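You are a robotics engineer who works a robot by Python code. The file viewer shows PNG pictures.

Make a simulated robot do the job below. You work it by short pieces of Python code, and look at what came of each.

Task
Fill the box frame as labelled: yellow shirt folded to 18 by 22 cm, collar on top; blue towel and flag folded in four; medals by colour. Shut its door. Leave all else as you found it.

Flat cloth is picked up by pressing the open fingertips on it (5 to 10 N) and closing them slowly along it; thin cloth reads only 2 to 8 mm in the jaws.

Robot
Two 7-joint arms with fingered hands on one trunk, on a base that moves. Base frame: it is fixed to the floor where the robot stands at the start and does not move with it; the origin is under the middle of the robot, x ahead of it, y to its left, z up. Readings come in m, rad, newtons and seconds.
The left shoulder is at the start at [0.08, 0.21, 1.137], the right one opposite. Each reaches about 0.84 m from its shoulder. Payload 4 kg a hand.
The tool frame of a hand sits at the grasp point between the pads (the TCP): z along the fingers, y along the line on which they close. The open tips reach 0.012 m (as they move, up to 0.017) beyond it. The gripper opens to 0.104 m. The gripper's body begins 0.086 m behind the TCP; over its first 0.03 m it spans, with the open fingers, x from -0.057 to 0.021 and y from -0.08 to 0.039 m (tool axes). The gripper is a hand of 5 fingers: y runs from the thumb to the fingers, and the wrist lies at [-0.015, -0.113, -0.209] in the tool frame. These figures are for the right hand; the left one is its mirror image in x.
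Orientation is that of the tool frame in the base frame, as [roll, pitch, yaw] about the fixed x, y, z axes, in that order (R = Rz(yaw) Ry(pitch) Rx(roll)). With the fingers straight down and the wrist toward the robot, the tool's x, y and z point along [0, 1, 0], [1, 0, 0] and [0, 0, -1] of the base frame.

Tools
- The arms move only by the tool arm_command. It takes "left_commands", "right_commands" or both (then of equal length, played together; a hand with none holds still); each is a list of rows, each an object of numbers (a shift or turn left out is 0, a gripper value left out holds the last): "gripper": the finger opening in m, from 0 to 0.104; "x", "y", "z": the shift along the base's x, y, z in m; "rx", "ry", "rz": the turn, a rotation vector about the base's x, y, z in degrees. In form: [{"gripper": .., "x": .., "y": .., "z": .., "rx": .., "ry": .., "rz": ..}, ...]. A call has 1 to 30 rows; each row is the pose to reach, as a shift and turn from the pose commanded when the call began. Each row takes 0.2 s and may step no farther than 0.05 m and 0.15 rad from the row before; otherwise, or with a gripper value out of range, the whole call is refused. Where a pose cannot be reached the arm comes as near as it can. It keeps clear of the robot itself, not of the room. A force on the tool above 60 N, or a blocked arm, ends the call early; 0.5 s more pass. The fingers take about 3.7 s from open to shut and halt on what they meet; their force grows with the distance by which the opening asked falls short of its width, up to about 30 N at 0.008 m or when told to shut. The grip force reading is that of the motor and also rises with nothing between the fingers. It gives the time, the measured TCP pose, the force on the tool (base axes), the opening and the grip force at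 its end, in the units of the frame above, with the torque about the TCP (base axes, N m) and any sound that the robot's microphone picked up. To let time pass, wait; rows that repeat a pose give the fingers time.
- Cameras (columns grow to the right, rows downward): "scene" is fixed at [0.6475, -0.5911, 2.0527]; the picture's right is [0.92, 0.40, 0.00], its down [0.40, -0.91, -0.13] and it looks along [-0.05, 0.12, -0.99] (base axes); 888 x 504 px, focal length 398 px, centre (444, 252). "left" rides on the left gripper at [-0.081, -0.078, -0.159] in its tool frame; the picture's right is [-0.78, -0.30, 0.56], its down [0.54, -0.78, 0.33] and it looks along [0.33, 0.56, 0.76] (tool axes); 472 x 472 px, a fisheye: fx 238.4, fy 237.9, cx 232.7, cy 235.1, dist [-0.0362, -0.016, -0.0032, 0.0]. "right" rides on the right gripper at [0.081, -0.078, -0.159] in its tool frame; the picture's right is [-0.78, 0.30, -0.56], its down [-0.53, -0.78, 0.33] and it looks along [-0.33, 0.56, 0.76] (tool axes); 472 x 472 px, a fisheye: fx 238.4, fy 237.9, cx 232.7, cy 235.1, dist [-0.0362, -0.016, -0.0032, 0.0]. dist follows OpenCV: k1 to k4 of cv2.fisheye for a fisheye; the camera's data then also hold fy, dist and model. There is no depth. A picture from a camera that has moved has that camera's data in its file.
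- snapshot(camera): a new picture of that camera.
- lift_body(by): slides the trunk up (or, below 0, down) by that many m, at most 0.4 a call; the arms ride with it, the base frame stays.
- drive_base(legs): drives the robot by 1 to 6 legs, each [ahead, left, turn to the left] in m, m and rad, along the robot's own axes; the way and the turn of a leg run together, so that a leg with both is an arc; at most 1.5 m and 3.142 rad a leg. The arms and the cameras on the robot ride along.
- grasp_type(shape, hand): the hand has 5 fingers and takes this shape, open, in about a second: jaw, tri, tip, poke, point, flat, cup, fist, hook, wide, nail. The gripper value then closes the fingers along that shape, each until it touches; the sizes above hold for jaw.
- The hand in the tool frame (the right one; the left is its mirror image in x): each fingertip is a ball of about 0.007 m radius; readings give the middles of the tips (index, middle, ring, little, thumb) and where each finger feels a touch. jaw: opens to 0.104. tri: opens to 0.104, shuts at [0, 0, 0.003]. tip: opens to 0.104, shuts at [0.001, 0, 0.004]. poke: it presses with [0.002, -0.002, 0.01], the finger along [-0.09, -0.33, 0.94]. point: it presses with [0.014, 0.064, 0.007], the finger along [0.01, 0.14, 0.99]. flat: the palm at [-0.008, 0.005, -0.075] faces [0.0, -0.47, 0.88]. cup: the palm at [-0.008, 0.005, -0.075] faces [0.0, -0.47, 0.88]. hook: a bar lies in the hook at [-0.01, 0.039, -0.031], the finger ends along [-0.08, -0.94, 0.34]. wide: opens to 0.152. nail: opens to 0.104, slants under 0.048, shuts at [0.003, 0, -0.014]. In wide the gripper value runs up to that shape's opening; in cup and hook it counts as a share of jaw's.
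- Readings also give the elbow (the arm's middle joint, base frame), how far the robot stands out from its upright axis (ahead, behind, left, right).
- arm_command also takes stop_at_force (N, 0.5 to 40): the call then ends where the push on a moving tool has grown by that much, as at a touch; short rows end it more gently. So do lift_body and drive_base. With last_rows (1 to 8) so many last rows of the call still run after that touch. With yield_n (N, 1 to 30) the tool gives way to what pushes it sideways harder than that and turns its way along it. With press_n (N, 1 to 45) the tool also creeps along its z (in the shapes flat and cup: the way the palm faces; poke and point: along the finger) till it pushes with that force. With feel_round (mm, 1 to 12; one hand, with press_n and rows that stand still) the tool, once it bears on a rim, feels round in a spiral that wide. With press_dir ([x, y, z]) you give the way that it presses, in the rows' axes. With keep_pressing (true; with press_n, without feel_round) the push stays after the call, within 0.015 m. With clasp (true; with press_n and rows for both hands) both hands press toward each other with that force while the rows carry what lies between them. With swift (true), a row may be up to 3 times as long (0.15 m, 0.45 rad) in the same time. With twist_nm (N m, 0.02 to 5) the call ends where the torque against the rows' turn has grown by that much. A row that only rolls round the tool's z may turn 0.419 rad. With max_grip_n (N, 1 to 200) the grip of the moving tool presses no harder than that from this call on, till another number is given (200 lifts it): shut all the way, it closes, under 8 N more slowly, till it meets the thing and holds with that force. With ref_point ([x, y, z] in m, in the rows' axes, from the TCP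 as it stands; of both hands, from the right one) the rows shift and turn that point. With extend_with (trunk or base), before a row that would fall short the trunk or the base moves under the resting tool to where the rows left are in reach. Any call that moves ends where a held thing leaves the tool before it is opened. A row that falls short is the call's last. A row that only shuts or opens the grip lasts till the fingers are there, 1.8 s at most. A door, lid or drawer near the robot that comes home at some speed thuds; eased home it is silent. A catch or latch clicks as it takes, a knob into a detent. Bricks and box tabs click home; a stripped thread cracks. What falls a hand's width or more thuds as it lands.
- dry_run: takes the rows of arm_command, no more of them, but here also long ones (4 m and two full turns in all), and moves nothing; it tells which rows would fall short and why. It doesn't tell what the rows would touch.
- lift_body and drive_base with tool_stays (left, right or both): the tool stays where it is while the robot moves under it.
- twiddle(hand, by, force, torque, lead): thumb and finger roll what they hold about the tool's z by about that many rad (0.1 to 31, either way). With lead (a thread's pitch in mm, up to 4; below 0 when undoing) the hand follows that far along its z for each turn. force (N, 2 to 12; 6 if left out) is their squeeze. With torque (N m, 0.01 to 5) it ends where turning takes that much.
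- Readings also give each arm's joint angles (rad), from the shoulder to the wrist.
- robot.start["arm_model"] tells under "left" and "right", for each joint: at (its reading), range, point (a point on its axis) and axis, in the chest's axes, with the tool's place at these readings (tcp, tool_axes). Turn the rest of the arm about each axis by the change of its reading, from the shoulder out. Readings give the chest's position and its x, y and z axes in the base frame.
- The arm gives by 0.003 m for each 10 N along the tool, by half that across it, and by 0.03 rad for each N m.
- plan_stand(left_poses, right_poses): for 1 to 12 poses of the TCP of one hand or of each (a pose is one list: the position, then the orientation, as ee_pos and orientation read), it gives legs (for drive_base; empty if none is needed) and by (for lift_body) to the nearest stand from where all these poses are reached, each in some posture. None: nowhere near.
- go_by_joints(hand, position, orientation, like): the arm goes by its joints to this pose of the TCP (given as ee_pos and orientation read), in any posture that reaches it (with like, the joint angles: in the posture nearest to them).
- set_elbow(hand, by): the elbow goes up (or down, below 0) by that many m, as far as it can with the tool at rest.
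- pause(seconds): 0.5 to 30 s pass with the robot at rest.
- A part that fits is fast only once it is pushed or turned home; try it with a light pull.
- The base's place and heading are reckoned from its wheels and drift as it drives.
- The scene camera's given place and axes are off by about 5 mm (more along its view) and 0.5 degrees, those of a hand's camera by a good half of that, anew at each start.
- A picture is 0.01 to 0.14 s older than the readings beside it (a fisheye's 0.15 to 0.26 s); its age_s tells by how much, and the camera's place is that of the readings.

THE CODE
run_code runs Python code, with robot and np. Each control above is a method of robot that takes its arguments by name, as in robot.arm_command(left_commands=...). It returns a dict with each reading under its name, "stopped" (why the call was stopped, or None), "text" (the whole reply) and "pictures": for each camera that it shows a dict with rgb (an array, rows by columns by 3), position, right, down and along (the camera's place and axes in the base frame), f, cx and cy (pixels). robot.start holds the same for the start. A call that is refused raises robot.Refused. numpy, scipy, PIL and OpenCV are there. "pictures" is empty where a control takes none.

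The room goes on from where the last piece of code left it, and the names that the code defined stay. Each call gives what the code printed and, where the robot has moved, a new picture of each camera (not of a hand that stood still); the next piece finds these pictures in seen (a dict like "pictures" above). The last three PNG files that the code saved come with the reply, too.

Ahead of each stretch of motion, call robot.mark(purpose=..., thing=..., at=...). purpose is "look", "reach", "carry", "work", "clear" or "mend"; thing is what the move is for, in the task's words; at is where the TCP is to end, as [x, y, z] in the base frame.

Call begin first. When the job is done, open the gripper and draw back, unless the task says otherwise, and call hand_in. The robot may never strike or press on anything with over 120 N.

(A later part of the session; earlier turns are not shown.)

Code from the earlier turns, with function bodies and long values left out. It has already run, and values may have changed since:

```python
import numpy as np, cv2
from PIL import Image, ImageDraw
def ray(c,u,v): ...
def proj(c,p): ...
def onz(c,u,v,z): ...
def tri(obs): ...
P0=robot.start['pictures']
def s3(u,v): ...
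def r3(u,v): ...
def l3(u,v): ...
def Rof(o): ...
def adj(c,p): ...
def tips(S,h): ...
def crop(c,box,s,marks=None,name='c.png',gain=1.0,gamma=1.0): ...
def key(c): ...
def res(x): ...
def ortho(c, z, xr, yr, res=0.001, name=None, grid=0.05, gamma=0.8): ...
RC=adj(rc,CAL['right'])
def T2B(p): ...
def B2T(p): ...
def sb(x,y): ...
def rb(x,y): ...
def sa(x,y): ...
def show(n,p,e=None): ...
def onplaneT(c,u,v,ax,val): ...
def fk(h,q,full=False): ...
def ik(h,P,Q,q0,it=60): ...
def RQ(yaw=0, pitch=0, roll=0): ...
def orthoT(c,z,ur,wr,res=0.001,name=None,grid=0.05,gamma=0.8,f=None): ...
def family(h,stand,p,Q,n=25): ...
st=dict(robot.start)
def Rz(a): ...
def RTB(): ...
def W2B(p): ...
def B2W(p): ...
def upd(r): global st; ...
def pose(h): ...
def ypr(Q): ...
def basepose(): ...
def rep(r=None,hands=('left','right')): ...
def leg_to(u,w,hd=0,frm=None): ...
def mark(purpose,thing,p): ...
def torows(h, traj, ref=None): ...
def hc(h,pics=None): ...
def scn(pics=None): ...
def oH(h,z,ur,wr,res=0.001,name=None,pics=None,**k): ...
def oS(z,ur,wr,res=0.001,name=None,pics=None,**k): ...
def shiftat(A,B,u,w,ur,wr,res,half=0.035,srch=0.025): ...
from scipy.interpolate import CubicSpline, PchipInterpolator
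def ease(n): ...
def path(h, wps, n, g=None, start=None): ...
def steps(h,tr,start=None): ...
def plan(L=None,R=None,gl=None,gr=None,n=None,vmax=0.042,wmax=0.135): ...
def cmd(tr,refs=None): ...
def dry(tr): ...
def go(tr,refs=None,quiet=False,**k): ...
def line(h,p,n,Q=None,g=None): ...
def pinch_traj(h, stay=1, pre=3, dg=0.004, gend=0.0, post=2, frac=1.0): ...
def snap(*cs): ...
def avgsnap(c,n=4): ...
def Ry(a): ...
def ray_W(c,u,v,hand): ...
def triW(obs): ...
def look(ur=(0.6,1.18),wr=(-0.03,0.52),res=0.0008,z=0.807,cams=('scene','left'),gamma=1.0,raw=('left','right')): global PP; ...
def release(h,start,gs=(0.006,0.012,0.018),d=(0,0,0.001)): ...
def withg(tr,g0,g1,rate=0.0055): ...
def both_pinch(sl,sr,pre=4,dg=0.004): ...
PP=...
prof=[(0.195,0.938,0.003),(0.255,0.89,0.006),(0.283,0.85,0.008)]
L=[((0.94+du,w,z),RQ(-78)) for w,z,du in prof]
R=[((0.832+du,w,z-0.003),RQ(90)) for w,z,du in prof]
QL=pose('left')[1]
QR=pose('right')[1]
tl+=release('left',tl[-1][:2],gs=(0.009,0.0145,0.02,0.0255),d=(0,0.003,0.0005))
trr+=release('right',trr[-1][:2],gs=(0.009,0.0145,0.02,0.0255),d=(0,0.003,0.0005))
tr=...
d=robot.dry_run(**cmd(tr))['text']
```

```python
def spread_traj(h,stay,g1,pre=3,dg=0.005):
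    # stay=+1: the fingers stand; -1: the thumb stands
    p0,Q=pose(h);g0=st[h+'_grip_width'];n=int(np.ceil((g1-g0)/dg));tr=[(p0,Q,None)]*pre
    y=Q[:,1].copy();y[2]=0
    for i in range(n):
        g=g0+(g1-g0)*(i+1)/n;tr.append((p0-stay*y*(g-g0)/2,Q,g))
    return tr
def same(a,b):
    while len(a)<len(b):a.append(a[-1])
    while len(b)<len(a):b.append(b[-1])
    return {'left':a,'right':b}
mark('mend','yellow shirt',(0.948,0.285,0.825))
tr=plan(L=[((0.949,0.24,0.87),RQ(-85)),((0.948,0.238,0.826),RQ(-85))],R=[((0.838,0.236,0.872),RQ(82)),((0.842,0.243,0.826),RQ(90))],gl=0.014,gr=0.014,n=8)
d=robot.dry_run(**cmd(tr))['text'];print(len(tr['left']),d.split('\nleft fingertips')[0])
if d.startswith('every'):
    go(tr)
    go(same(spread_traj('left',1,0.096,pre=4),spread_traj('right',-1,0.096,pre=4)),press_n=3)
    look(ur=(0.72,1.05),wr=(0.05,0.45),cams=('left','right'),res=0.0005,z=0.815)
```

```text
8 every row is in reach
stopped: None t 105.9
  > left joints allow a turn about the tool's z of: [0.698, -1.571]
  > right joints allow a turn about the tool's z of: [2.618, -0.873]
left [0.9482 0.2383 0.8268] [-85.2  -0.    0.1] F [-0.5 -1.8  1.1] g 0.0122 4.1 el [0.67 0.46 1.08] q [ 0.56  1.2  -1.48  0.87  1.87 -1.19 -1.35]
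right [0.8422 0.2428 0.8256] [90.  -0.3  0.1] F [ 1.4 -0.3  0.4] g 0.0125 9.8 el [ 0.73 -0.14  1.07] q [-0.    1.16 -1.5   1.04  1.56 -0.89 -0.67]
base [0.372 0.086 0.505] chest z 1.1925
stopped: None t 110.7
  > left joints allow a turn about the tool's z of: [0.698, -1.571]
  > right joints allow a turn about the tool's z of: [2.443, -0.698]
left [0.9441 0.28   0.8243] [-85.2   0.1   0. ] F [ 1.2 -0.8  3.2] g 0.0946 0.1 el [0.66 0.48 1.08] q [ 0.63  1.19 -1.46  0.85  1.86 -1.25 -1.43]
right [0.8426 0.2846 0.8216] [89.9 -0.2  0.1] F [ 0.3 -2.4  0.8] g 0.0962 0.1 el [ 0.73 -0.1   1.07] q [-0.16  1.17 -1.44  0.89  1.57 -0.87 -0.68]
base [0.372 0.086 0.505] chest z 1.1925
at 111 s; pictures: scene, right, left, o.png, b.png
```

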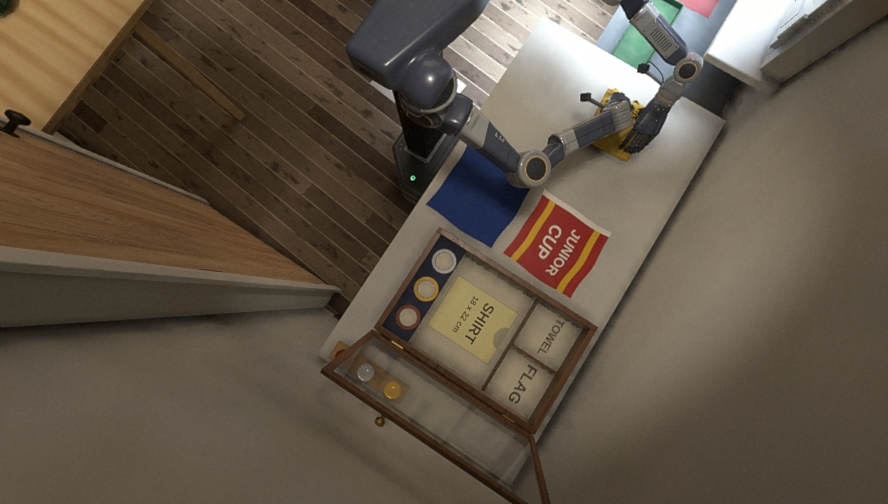

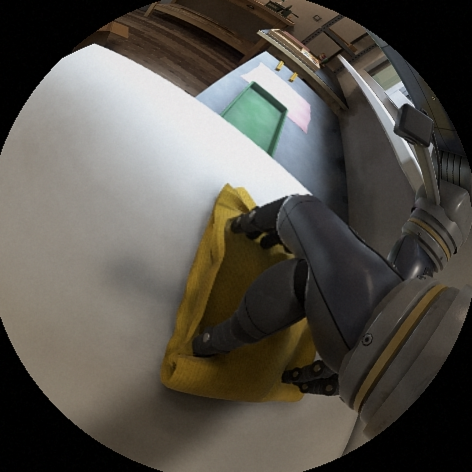

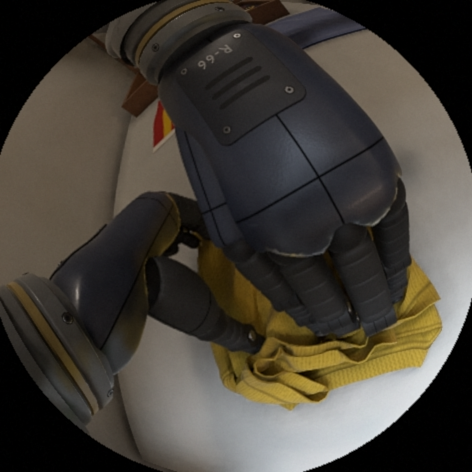

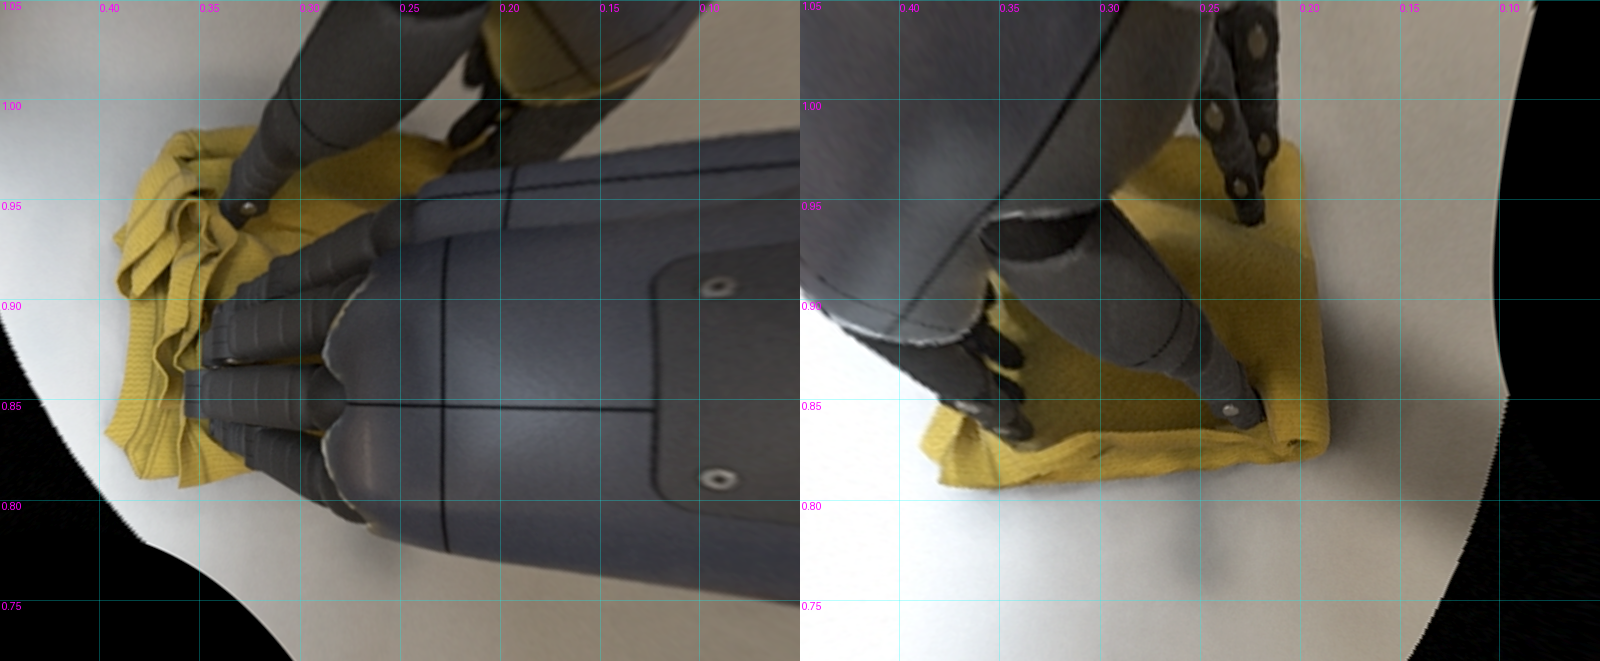

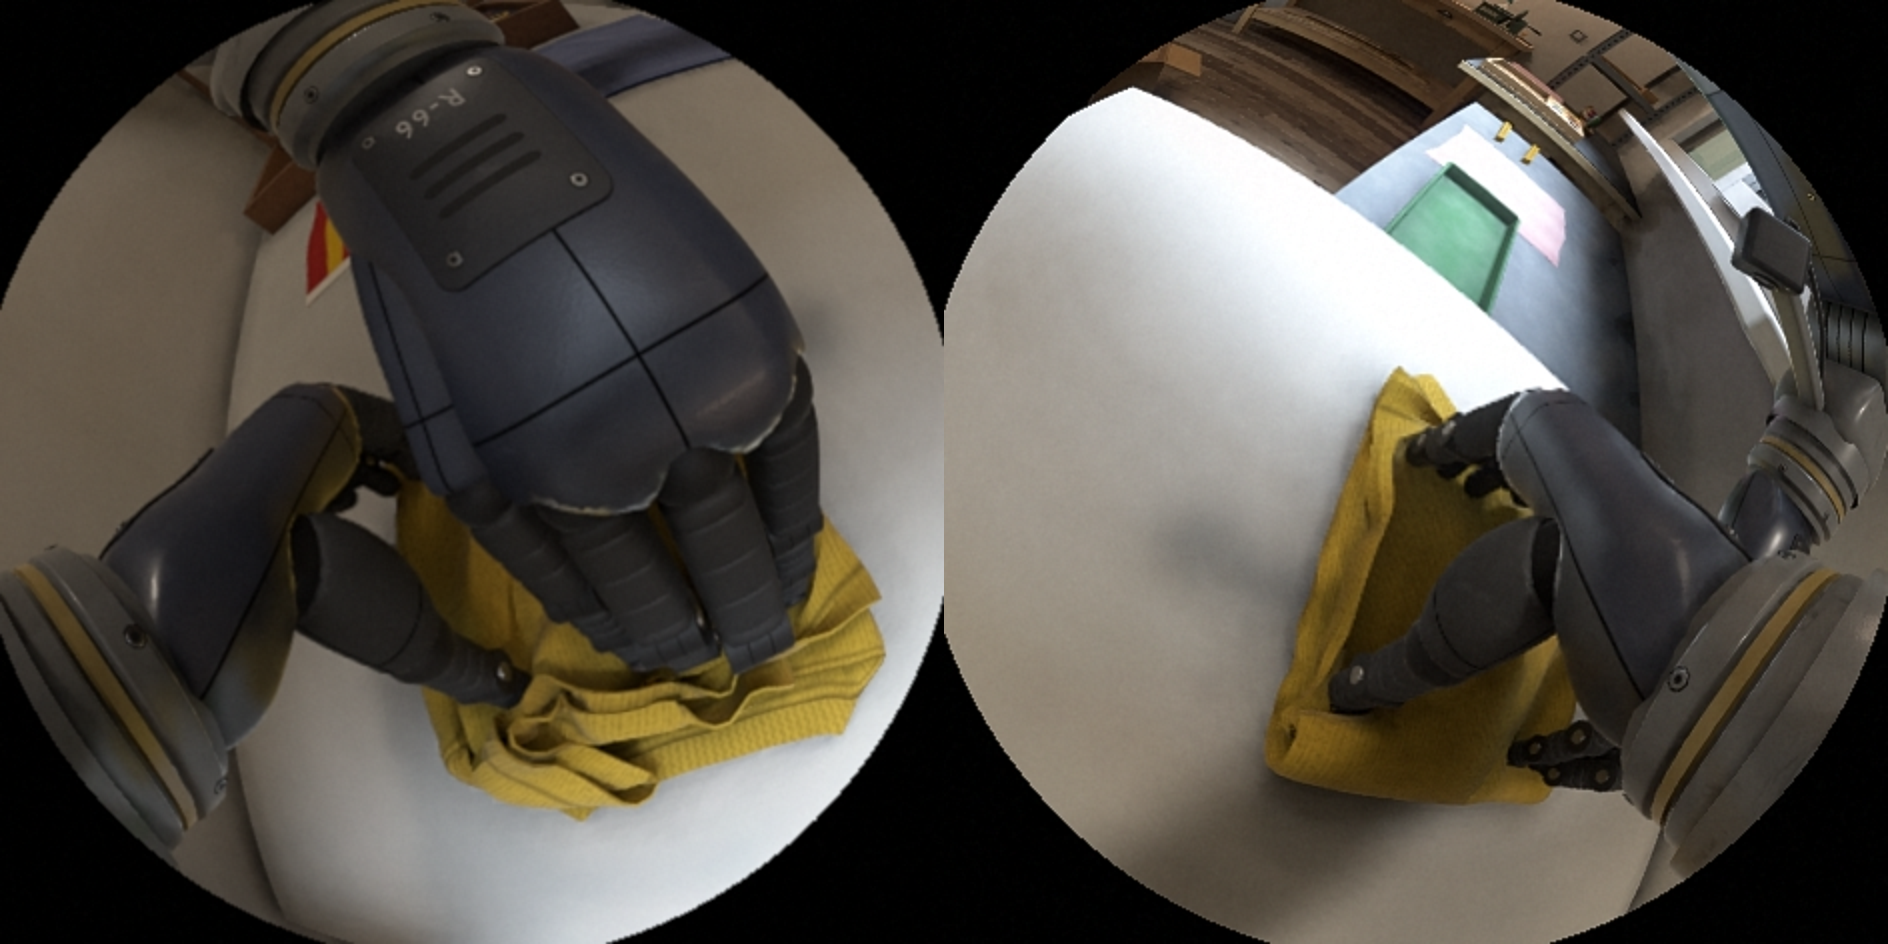

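```python
pl_,QL=pose('left');pr_,QR=pose('right')
mark('reach','yellow shirt',(0.955,0.215,0.885))
tr=plan(L=[(pl_+[0,0.012,0.018],None),(pl_+[0.004,0.022,0.05],RQ(-88)),((0.96,0.26,0.90),RQ(-97)),((0.957,0.215,0.885),RQ(-105))],
        R=[(pr_+[0,0.012,0.018],None),(pr_+[-0.008,0.022,0.055],RQ(85)),((0.785,0.25,0.915),RQ(15)),((0.825,0.21,0.885),RQ(-45))],gl=0.056,gr=0.056,vmax=0.035,wmax=0.145)
d=robot.dry_run(**cmd(tr))['text'];print(len(tr['left']),d.split('\nleft fingertips')[0])
for a,b in zip(tr['left'],tr['right']): print(a[0].round(3),b[0].round(3),ypr(b[1]).round(0))
```

```text
23 every row is in reach
[0.944 0.282 0.827] [0.843 0.293 0.833] [90. -0.  0.]
[0.944 0.285 0.83 ] [0.842 0.3   0.849] [89. -0.  0.]
[0.944 0.288 0.834] [0.837 0.306 0.871] [86. -0.  0.]
[0.944 0.29  0.839] [0.832 0.306 0.88 ] [82. -0.  0.]
[0.944 0.293 0.845] [0.827 0.305 0.887] [76. -0.  0.]
[0.945 0.296 0.852] [0.821 0.301 0.893] [69. -0.  0.]
[0.946 0.299 0.86 ] [0.814 0.296 0.898] [62. -0.  0.]
[0.947 0.301 0.867] [0.807 0.29  0.904] [55. -0.  0.]
[0.948 0.302 0.874] [0.8   0.282 0.908] [47. -0.  0.]
[0.95 0.3  0.88] [0.794 0.273 0.911] [39. -0.  0.]
[0.952 0.294 0.886] [0.789 0.265 0.913] [31. -0.  0.]
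[0.955 0.286 0.892] [0.786 0.256 0.915] [23. -0.  0.]
[0.958 0.277 0.896] [0.785 0.25  0.915] [15. -0.  0.]
[0.959 0.267 0.899] [0.786 0.244 0.914] [ 7. -0.  0.]
[0.96  0.259 0.9  ] [0.788 0.239 0.913] [-1. -0.  0.]
[0.96  0.252 0.9  ] [0.791 0.233 0.91 ] [-9. -0.  0.]
[0.96  0.245 0.899] [0.796 0.229 0.907] [-16.  -0.   0.]
[0.96  0.239 0.897] [0.801 0.224 0.903] [-22.  -0.   0.]
[0.959 0.233 0.895] [0.806 0.221 0.899] [-28.  -0.   0.]
[0.959 0.227 0.892] [0.811 0.217 0.895] [-33.  -0.   0.]
[0.958 0.223 0.89 ] [0.816 0.214 0.892] [-38.  -0.   0.]
[0.958 0.218 0.887] [0.821 0.212 0.888] [-42.  -0.   0.]
[0.957 0.215 0.885] [0.825 0.21  0.885] [-45.  -0.   0.]
at 111 s; pictures: scene
```

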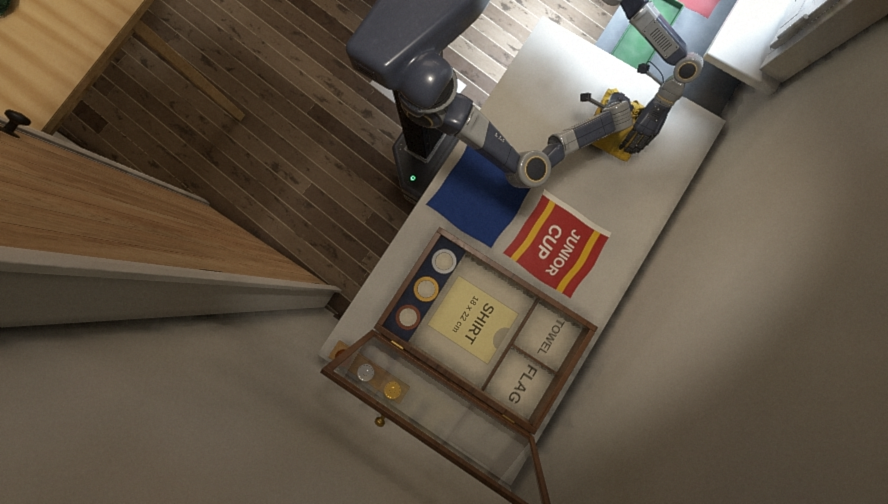

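```python
def carry_pose(c,ang,z,half=0.06,yl=-105,yr=-45,pitch=0):
    # c: middle of the two grips; ang: turn of the packet in degrees
    d=Rz(np.radians(ang))@np.array([half,0,0]);c=np.array([c[0],c[1],z])
    return (c+d,Ry(pitch)@RQ(yl+ang)),(c-d,Ry(pitch)@RQ(yr+ang))
chain={'left':[t for t in tr['left'][2::3]]+[tr['left'][-1]],'right':[t for t in tr['right'][2::3]]+[tr['right'][-1]]}
for c,a,z in [((0.898,0.21),0,0.82),((0.895,0.24),0,0.93),((0.88,0.24),10,1.04),((0.85,0.17),35,1.09),((0.83,0.08),65,1.1),((0.84,0.0),90,1.1),((0.9,-0.1),90,1.1)]:
    l,r_=carry_pose(c,a,z);chain['left'].append((*l,None));chain['right'].append((*r_,None))
print(len(chain['left']),robot.dry_run(**cmd(chain))['text'].split('\nleft fingertips')[0])
a=np.array(oS(0.812,(0.56,1.2),(-0.72,-0.27),0.0007,pics=P0,grid=0.02)[0]);b=np.array(orthoT(RC,0.812,(0.56,1.2),(-0.72,-0.27),0.0007,grid=0.02)[0])
Image.fromarray(np.hstack([a,b])).save('o.png')
```

```text
15 every row is in reach
at 111 s; pictures: scene, o.png
```

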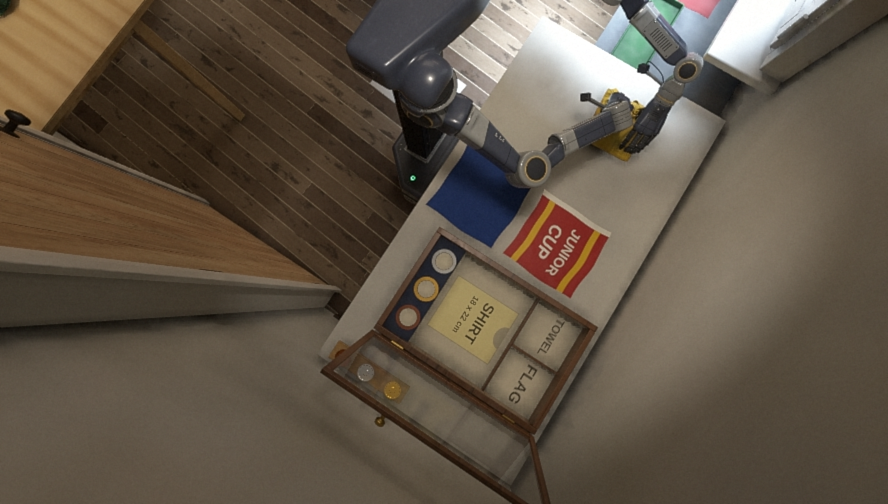

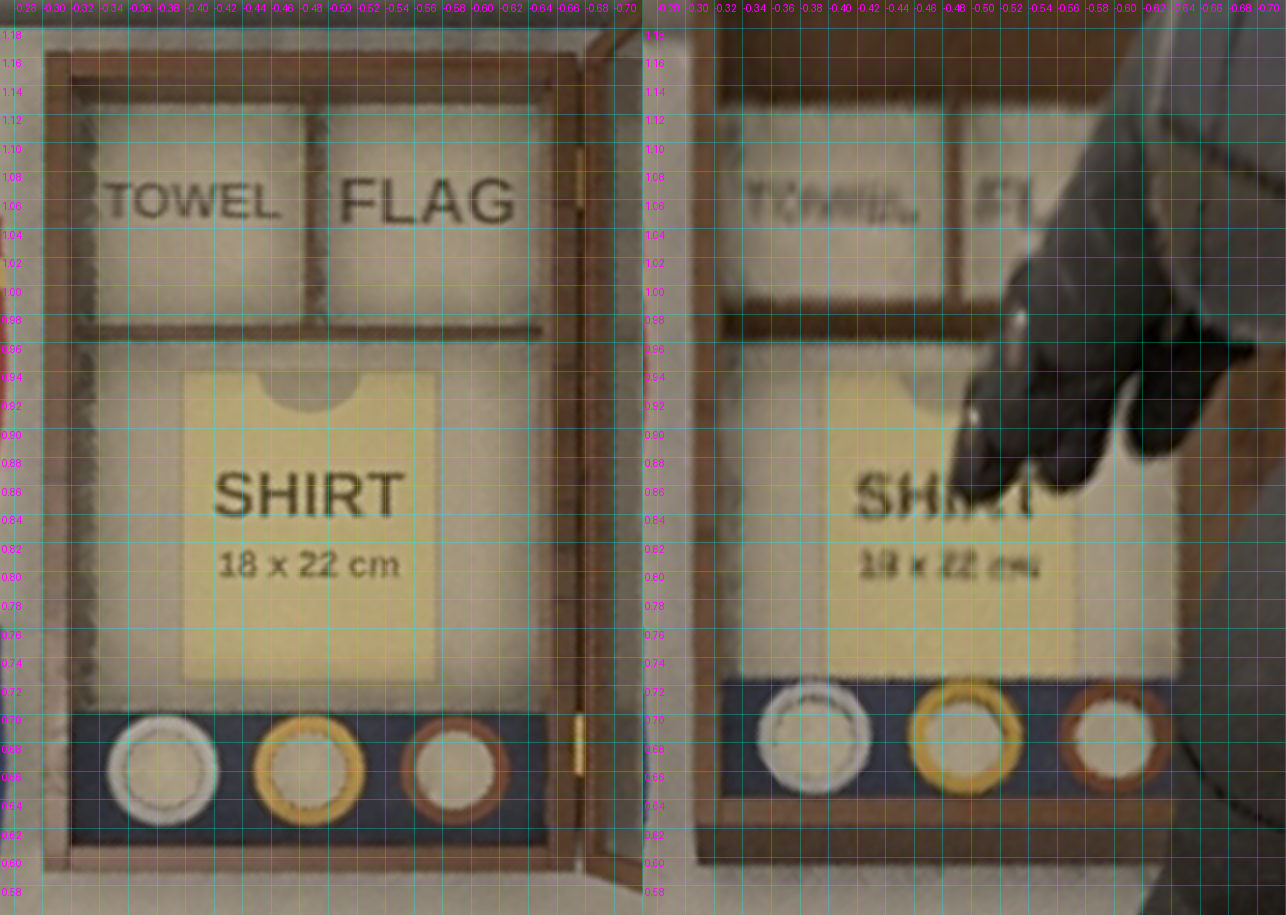

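```python
def delayg(t,k,g0,g1,rate=0.0055):
    return [(a,b,None) for a,b,_ in t[:k]]+withg(t[k:],g0,g1,rate)
tr2={'left':delayg(tr['left'],9,0.095,0.056),'right':delayg(tr['right'],5,0.096,0.056)}
go(tr2)
look(ur=(0.72,1.05),wr=(0.1,0.45),cams=('scene','left'),res=0.0005,z=0.817)
oH('right',0.817,(0.72,1.05),(0.1,0.45),0.0005,'a.png',pics=PP);
```

```text
stopped: None t 116.3
  > left joints allow a turn about the tool's z of: [0.175, -1.571]
  > right joints allow a turn about the tool's z of: [0.349, -3.665]
left [0.958  0.2156 0.8848] [-104.7    0.    -0.1] F [-0.9 -0.3  0. ] g 0.0562 0.0 el [0.71 0.42 1.12] q [ 0.35  1.33 -1.38  0.63  1.92 -1.5  -1.62]
right [0.8244 0.2103 0.8837] [-44.7  -0.1  -0.1] F [ 0.7 -0.5  0.5] g 0.0562 0.2 el [ 0.72 -0.02  1.1 ] q [-0.42  1.27 -1.44  1.05  0.72 -1.92  2.17]
base [0.372 0.086 0.505] chest z 1.1921
at 116 s; pictures: scene, right, left, o.png, b.png, a.png
```

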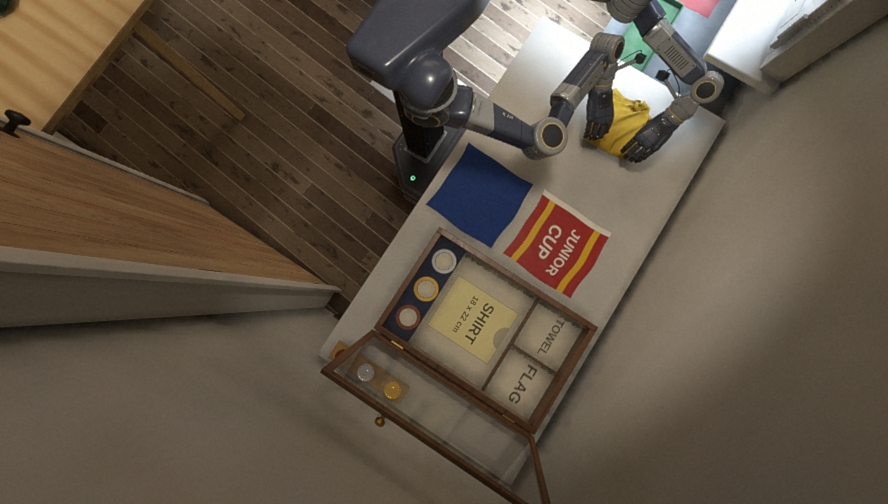

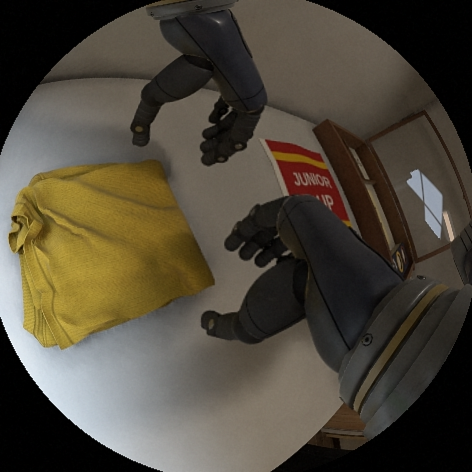

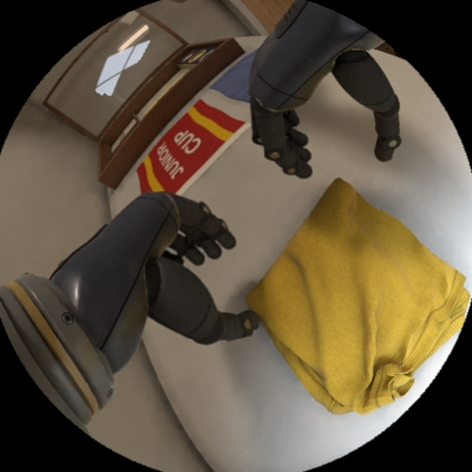

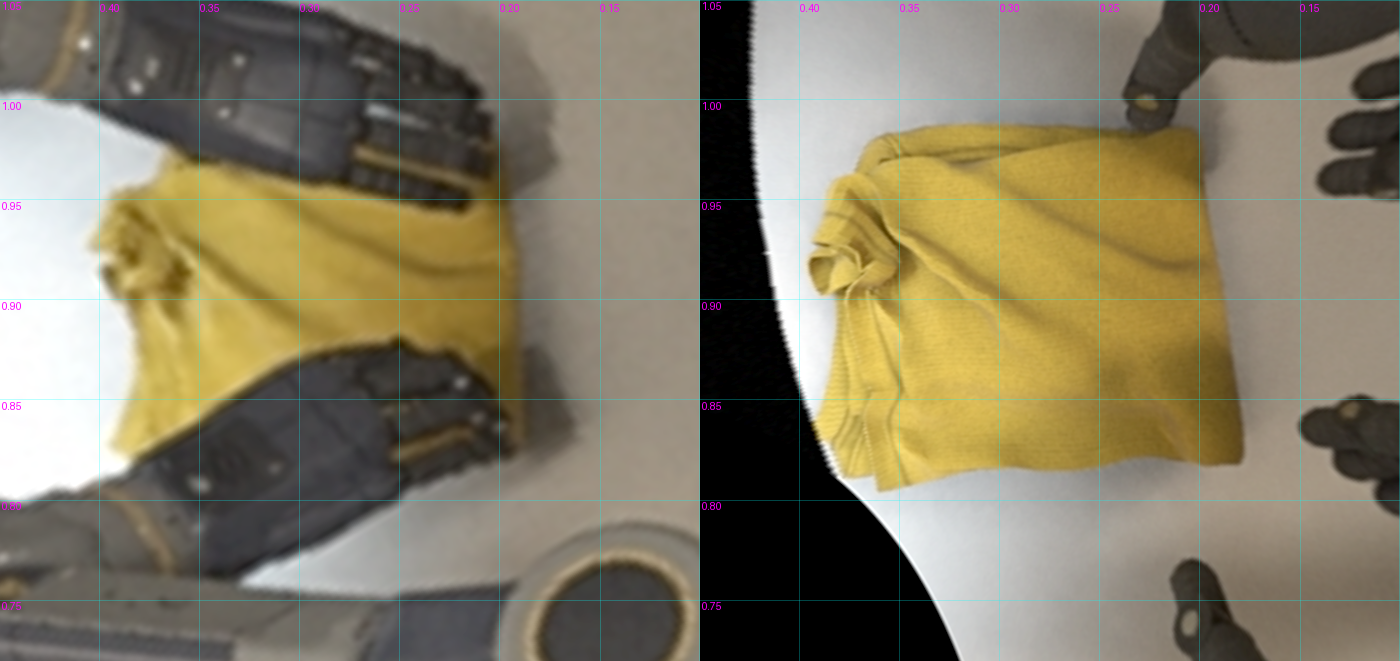

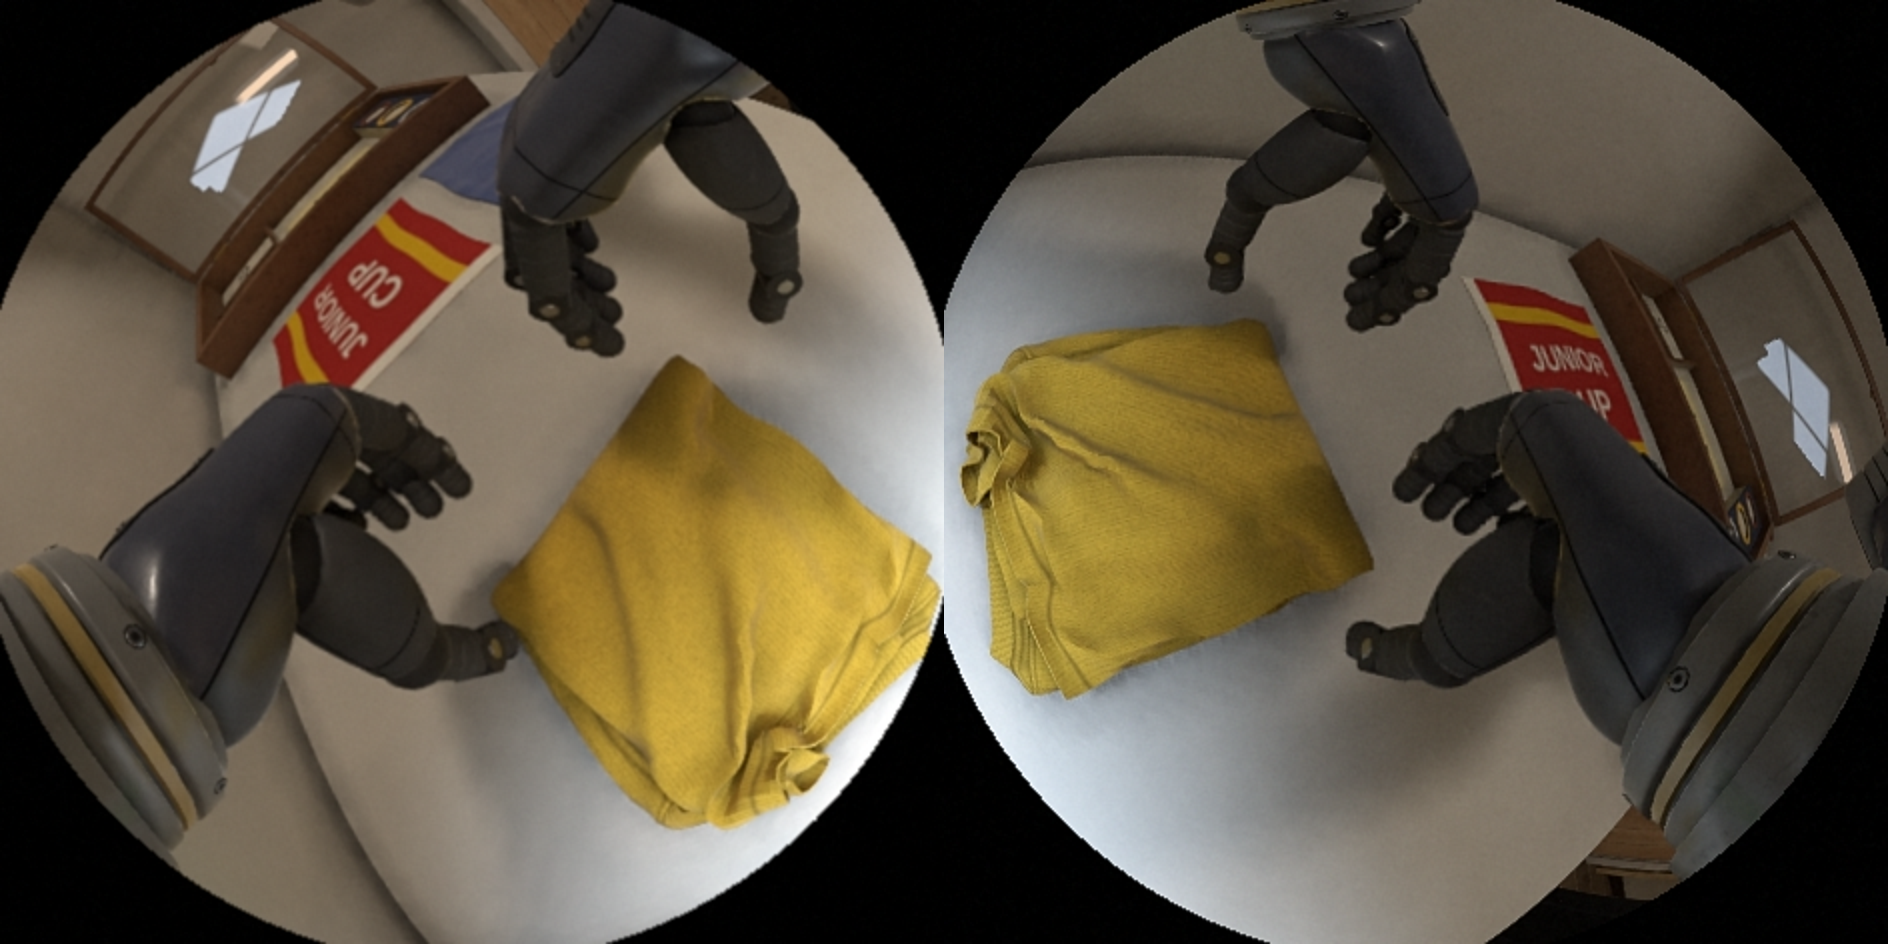

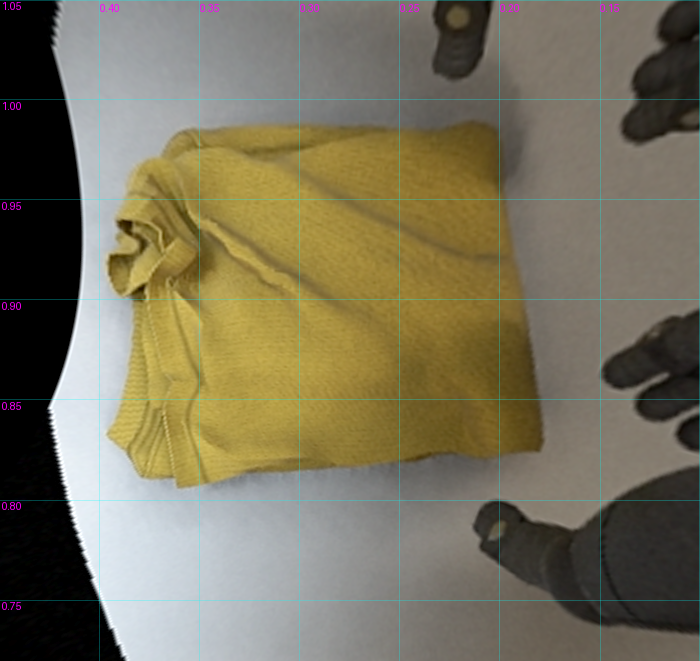

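```python
mark('reach','yellow shirt',(0.9585,0.213,0.822))
tr=plan(L=[((0.9585,0.213,0.85),RQ(-107)),((0.9585,0.213,0.824),RQ(-107))],R=[((0.845,0.195,0.85),RQ(-43)),((0.847,0.193,0.824),RQ(-43))],gl=0.045,gr=0.045,n=6)
d=robot.dry_run(**cmd(tr))['text'];print(len(tr['left']),d.split('\nleft fingertips')[0])
if d.startswith('every'):
    go(tr)
    Pa=snap('left','right')
    mark('work','yellow shirt',(0.962,0.228,0.817))
    a=pinch_traj('left',-1,pre=6,dg=0.005,frac=0.8);b=pinch_traj('right',-1,pre=6,dg=0.005,frac=0.8)
    go(same(a,b),press_n=9)
    look(ur=(0.72,1.05),wr=(0.1,0.45),cams=('left','right'),res=0.0005,z=0.817)
```

```text
6 every row is in reach
stopped: None t 118.0
  > left joints allow a turn about the tool's z of: [0.175, -1.571]
  > right joints allow a turn about the tool's z of: [0.349, -1.745]
left [0.9584 0.2127 0.8237] [-107.2    0.     0. ] F [-0.1 -2.4  2.1] g 0.0452 0.1 el [0.72 0.39 1.1 ] q [ 0.26  1.25 -1.42  0.45  1.94 -1.46 -1.79]
right [0.8468 0.1929 0.8241] [-43.2   0.   -0.1] F [-0.2 -1.2 -0.4] g 0.0424 0.2 el [ 0.71 -0.04  1.08] q [-0.38  1.18 -1.52  0.98  0.68 -1.76  2.14]
base [0.372 0.086 0.505] chest z 1.192
stopped: None t 122.0
  > left joints allow a turn about the tool's z of: [0.0, -1.745]
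  > right joints allow a turn about the tool's z of: [0.349, -1.92]
left [0.9619 0.2257 0.8164] [-107.2    0.3    0.1] F [-0.7 -3.1  9.2] g 0.0109 29.7 el [0.72 0.38 1.09] q [ 0.22  1.25 -1.4   0.32  1.94 -1.49 -1.88]
right [0.8369 0.2021 0.8119] [-43.2   0.6   0.4] F [ 2.  -2.9 10.6] g 0.007 30.0 el [ 0.71 -0.02  1.07] q [-0.43  1.16 -1.51  0.94  0.65 -1.74  2.16]
base [0.372 0.086 0.505] chest z 1.192
at 122 s; pictures: scene, right, left, o.png, b.png
```

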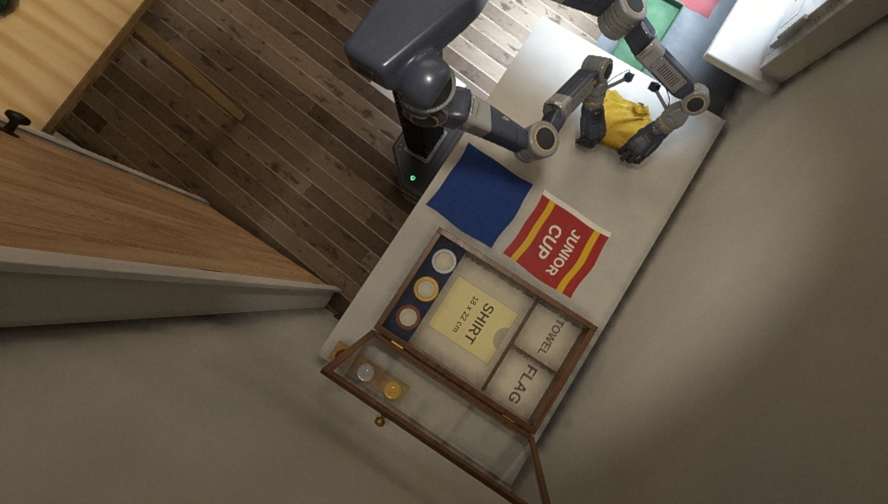

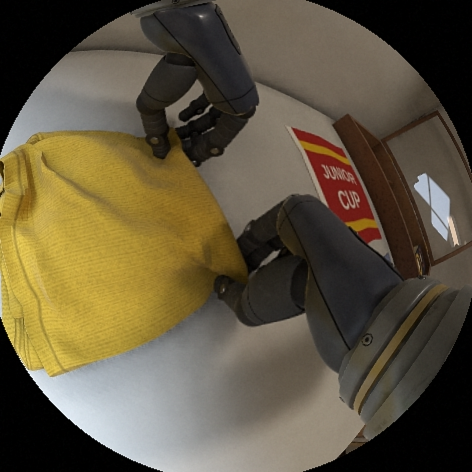

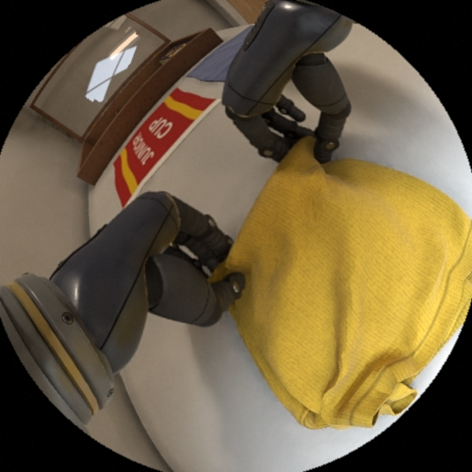

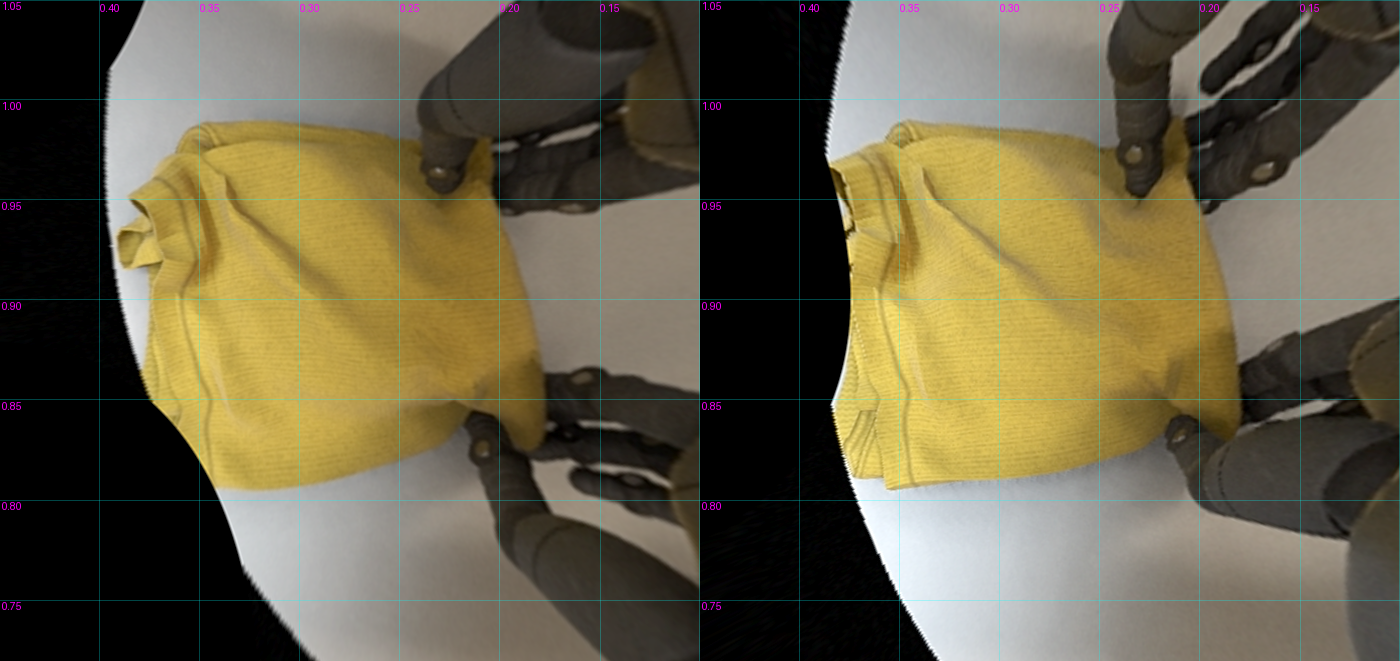

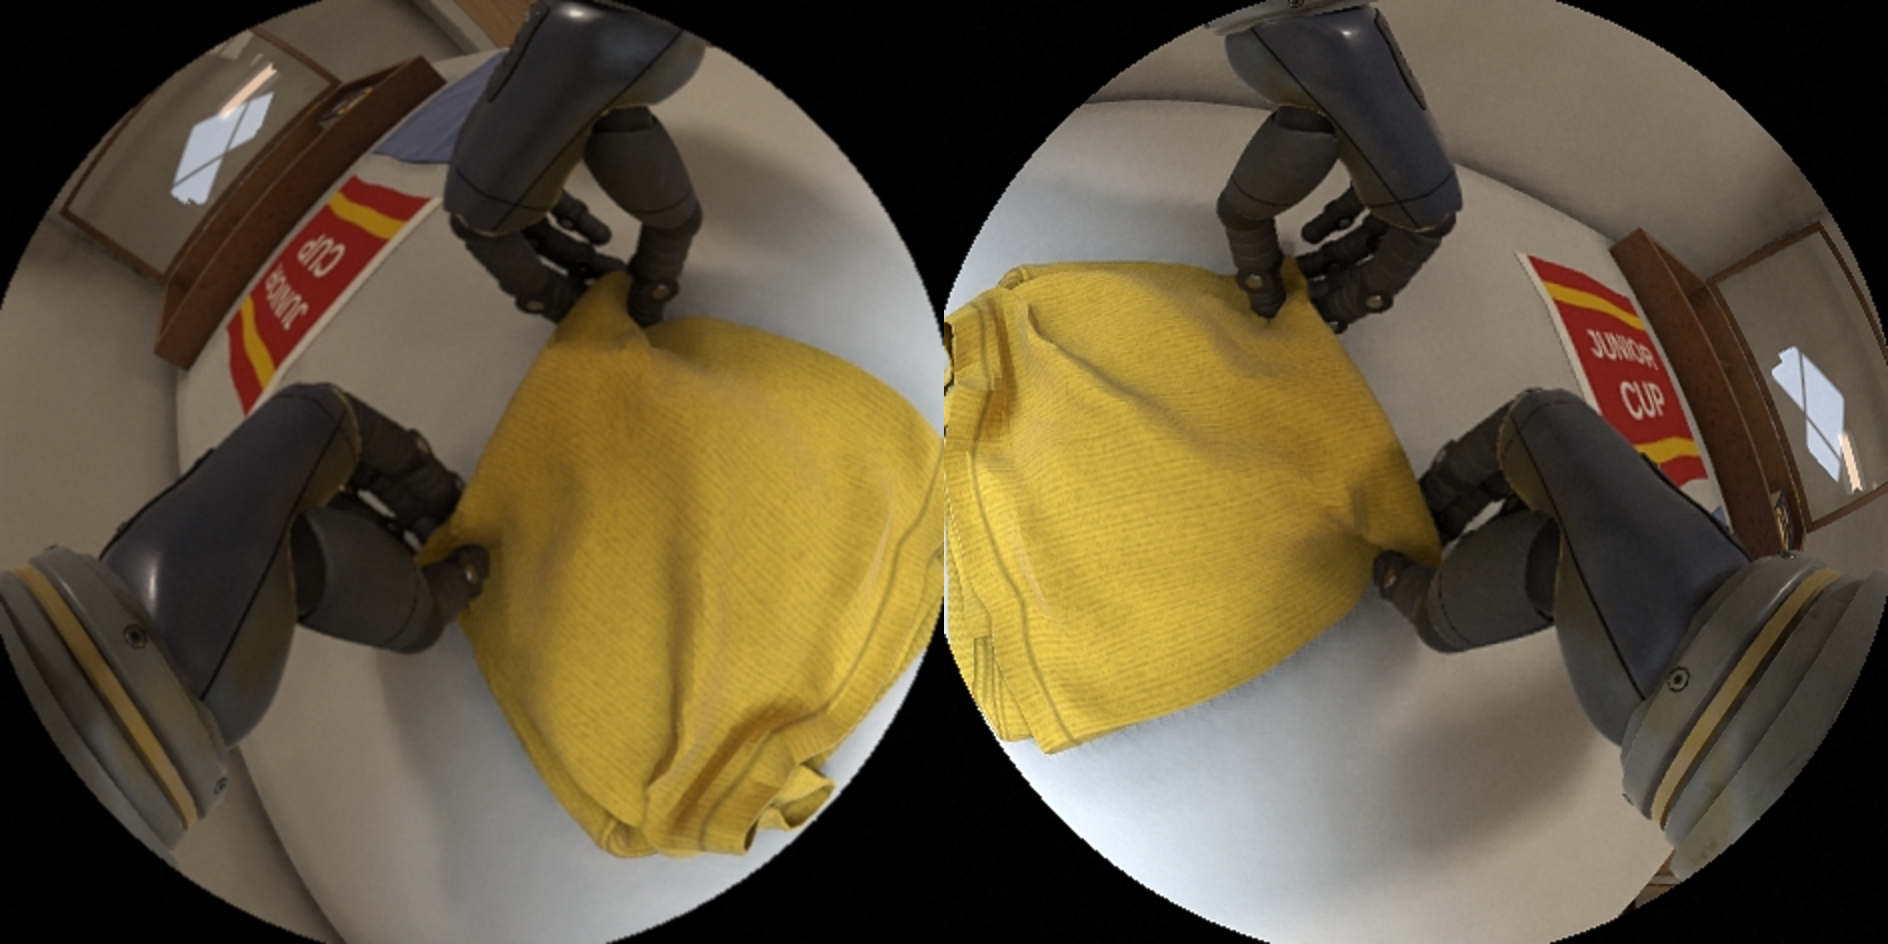

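```python
def carry2(c,ang,z,half=0.0625,yl=-107,yr=-43,pitch=0,dz=0.014):
    d=Rz(np.radians(ang))@np.array([half,0,0]);c=np.array([c[0],c[1],z])
    return (c+d-[0,0,dz/2],Ry(pitch)@RQ(yl+ang)),(c-d+[0,0,dz/2],Ry(pitch)@RQ(yr+ang))
def carry_traj(keys,n):
    # keys: rows of (cu,cw,z,ang,half,yl,yr,pitch,dz), the first is the present state
    K=np.array(keys,float);d=np.maximum(np.linalg.norm(np.diff(K[:,:3],axis=0),axis=1),0.25*np.radians(np.abs(np.diff(K[:,3]))))
    s=np.r_[0,np.cumsum(d)];s/=s[-1];f=PchipInterpolator(s,K);L=[];R=[]
    for t in np.clip(ease(n),0,1):
        k=f(t);l,r_=carry2(k[:2],k[3],k[2],*k[4:]);L.append((*l,None));R.append((*r_,None))
    return {'left':L,'right':R}
def carry_now():
    pl_,QL=pose('left');pr_,QR=pose('right');c=(pl_+pr_)/2;d=pl_-pr_;ang=np.degrees(np.arctan2(d[1],d[0]))
    return [c[0],c[1],c[2],ang,np.hypot(d[0],d[1])/2,ypr(QL)[0]-ang,ypr(QR)[0]-ang,0,-d[2]]
k0=carry_now();print(np.round(k0,3))
keys=[k0,(0.895,0.225,0.88,8,0.0635,-113,-50,0,0.006),(0.885,0.24,0.97,9,0.063,-110,-47,0,0.012),(0.87,0.235,1.06,18,0.063,-108,-45,0,0.014)]
tr=carry_traj(keys,13);print(steps('left',tr['left']),steps('right',tr['right']))
d=robot.dry_run(**cmd(tr))['text'];print(d.split('\nleft fingertips')[0])
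if d.startswith('every'):
    mark('carry','yellow shirt',tr['left'][-1][0])
    go(tr)
    PP=snap()
    Image.fromarray(np.hstack([np.array(crop(PP[h],(0,0,472,472),2,None,None,gamma=0.7)) for h in('left','right')])).save('b.png')
```

```text
[   0.899    0.214    0.814   10.671    0.064 -117.871  -53.876    0.      -0.005]
(np.float64(0.024650813293182226), 0.04464746855861139) (np.float64(0.025905186334342842), 0.044647468558611646)
every row is in reach
stopped: None t 126.1
  > left joints allow a turn about the tool's z of: [0.698, -1.047]
  > right joints allow a turn about the tool's z of: [0.524, -3.316]
left [0.9302 0.2576 1.0486] [-90.3  -0.3  -0.1] F [-1.8 -2.4  1.6] g 0.0039 30.1 el [0.68 0.49 1.19] q [ 0.63  1.57 -1.29  1.02  2.02 -1.55 -1.14]
right [0.8089 0.2166 1.0618] [-27.   -0.5  -0.6] F [ 3.8  0.  -3. ] g 0.0008 29.6 el [ 0.73 -0.04  1.26] q [-0.34  1.81 -1.59  1.27  1.22 -1.92  1.96]
base [0.372 0.086 0.505] chest z 1.1916
at 126 s; pictures: scene, right, left, b.png
```

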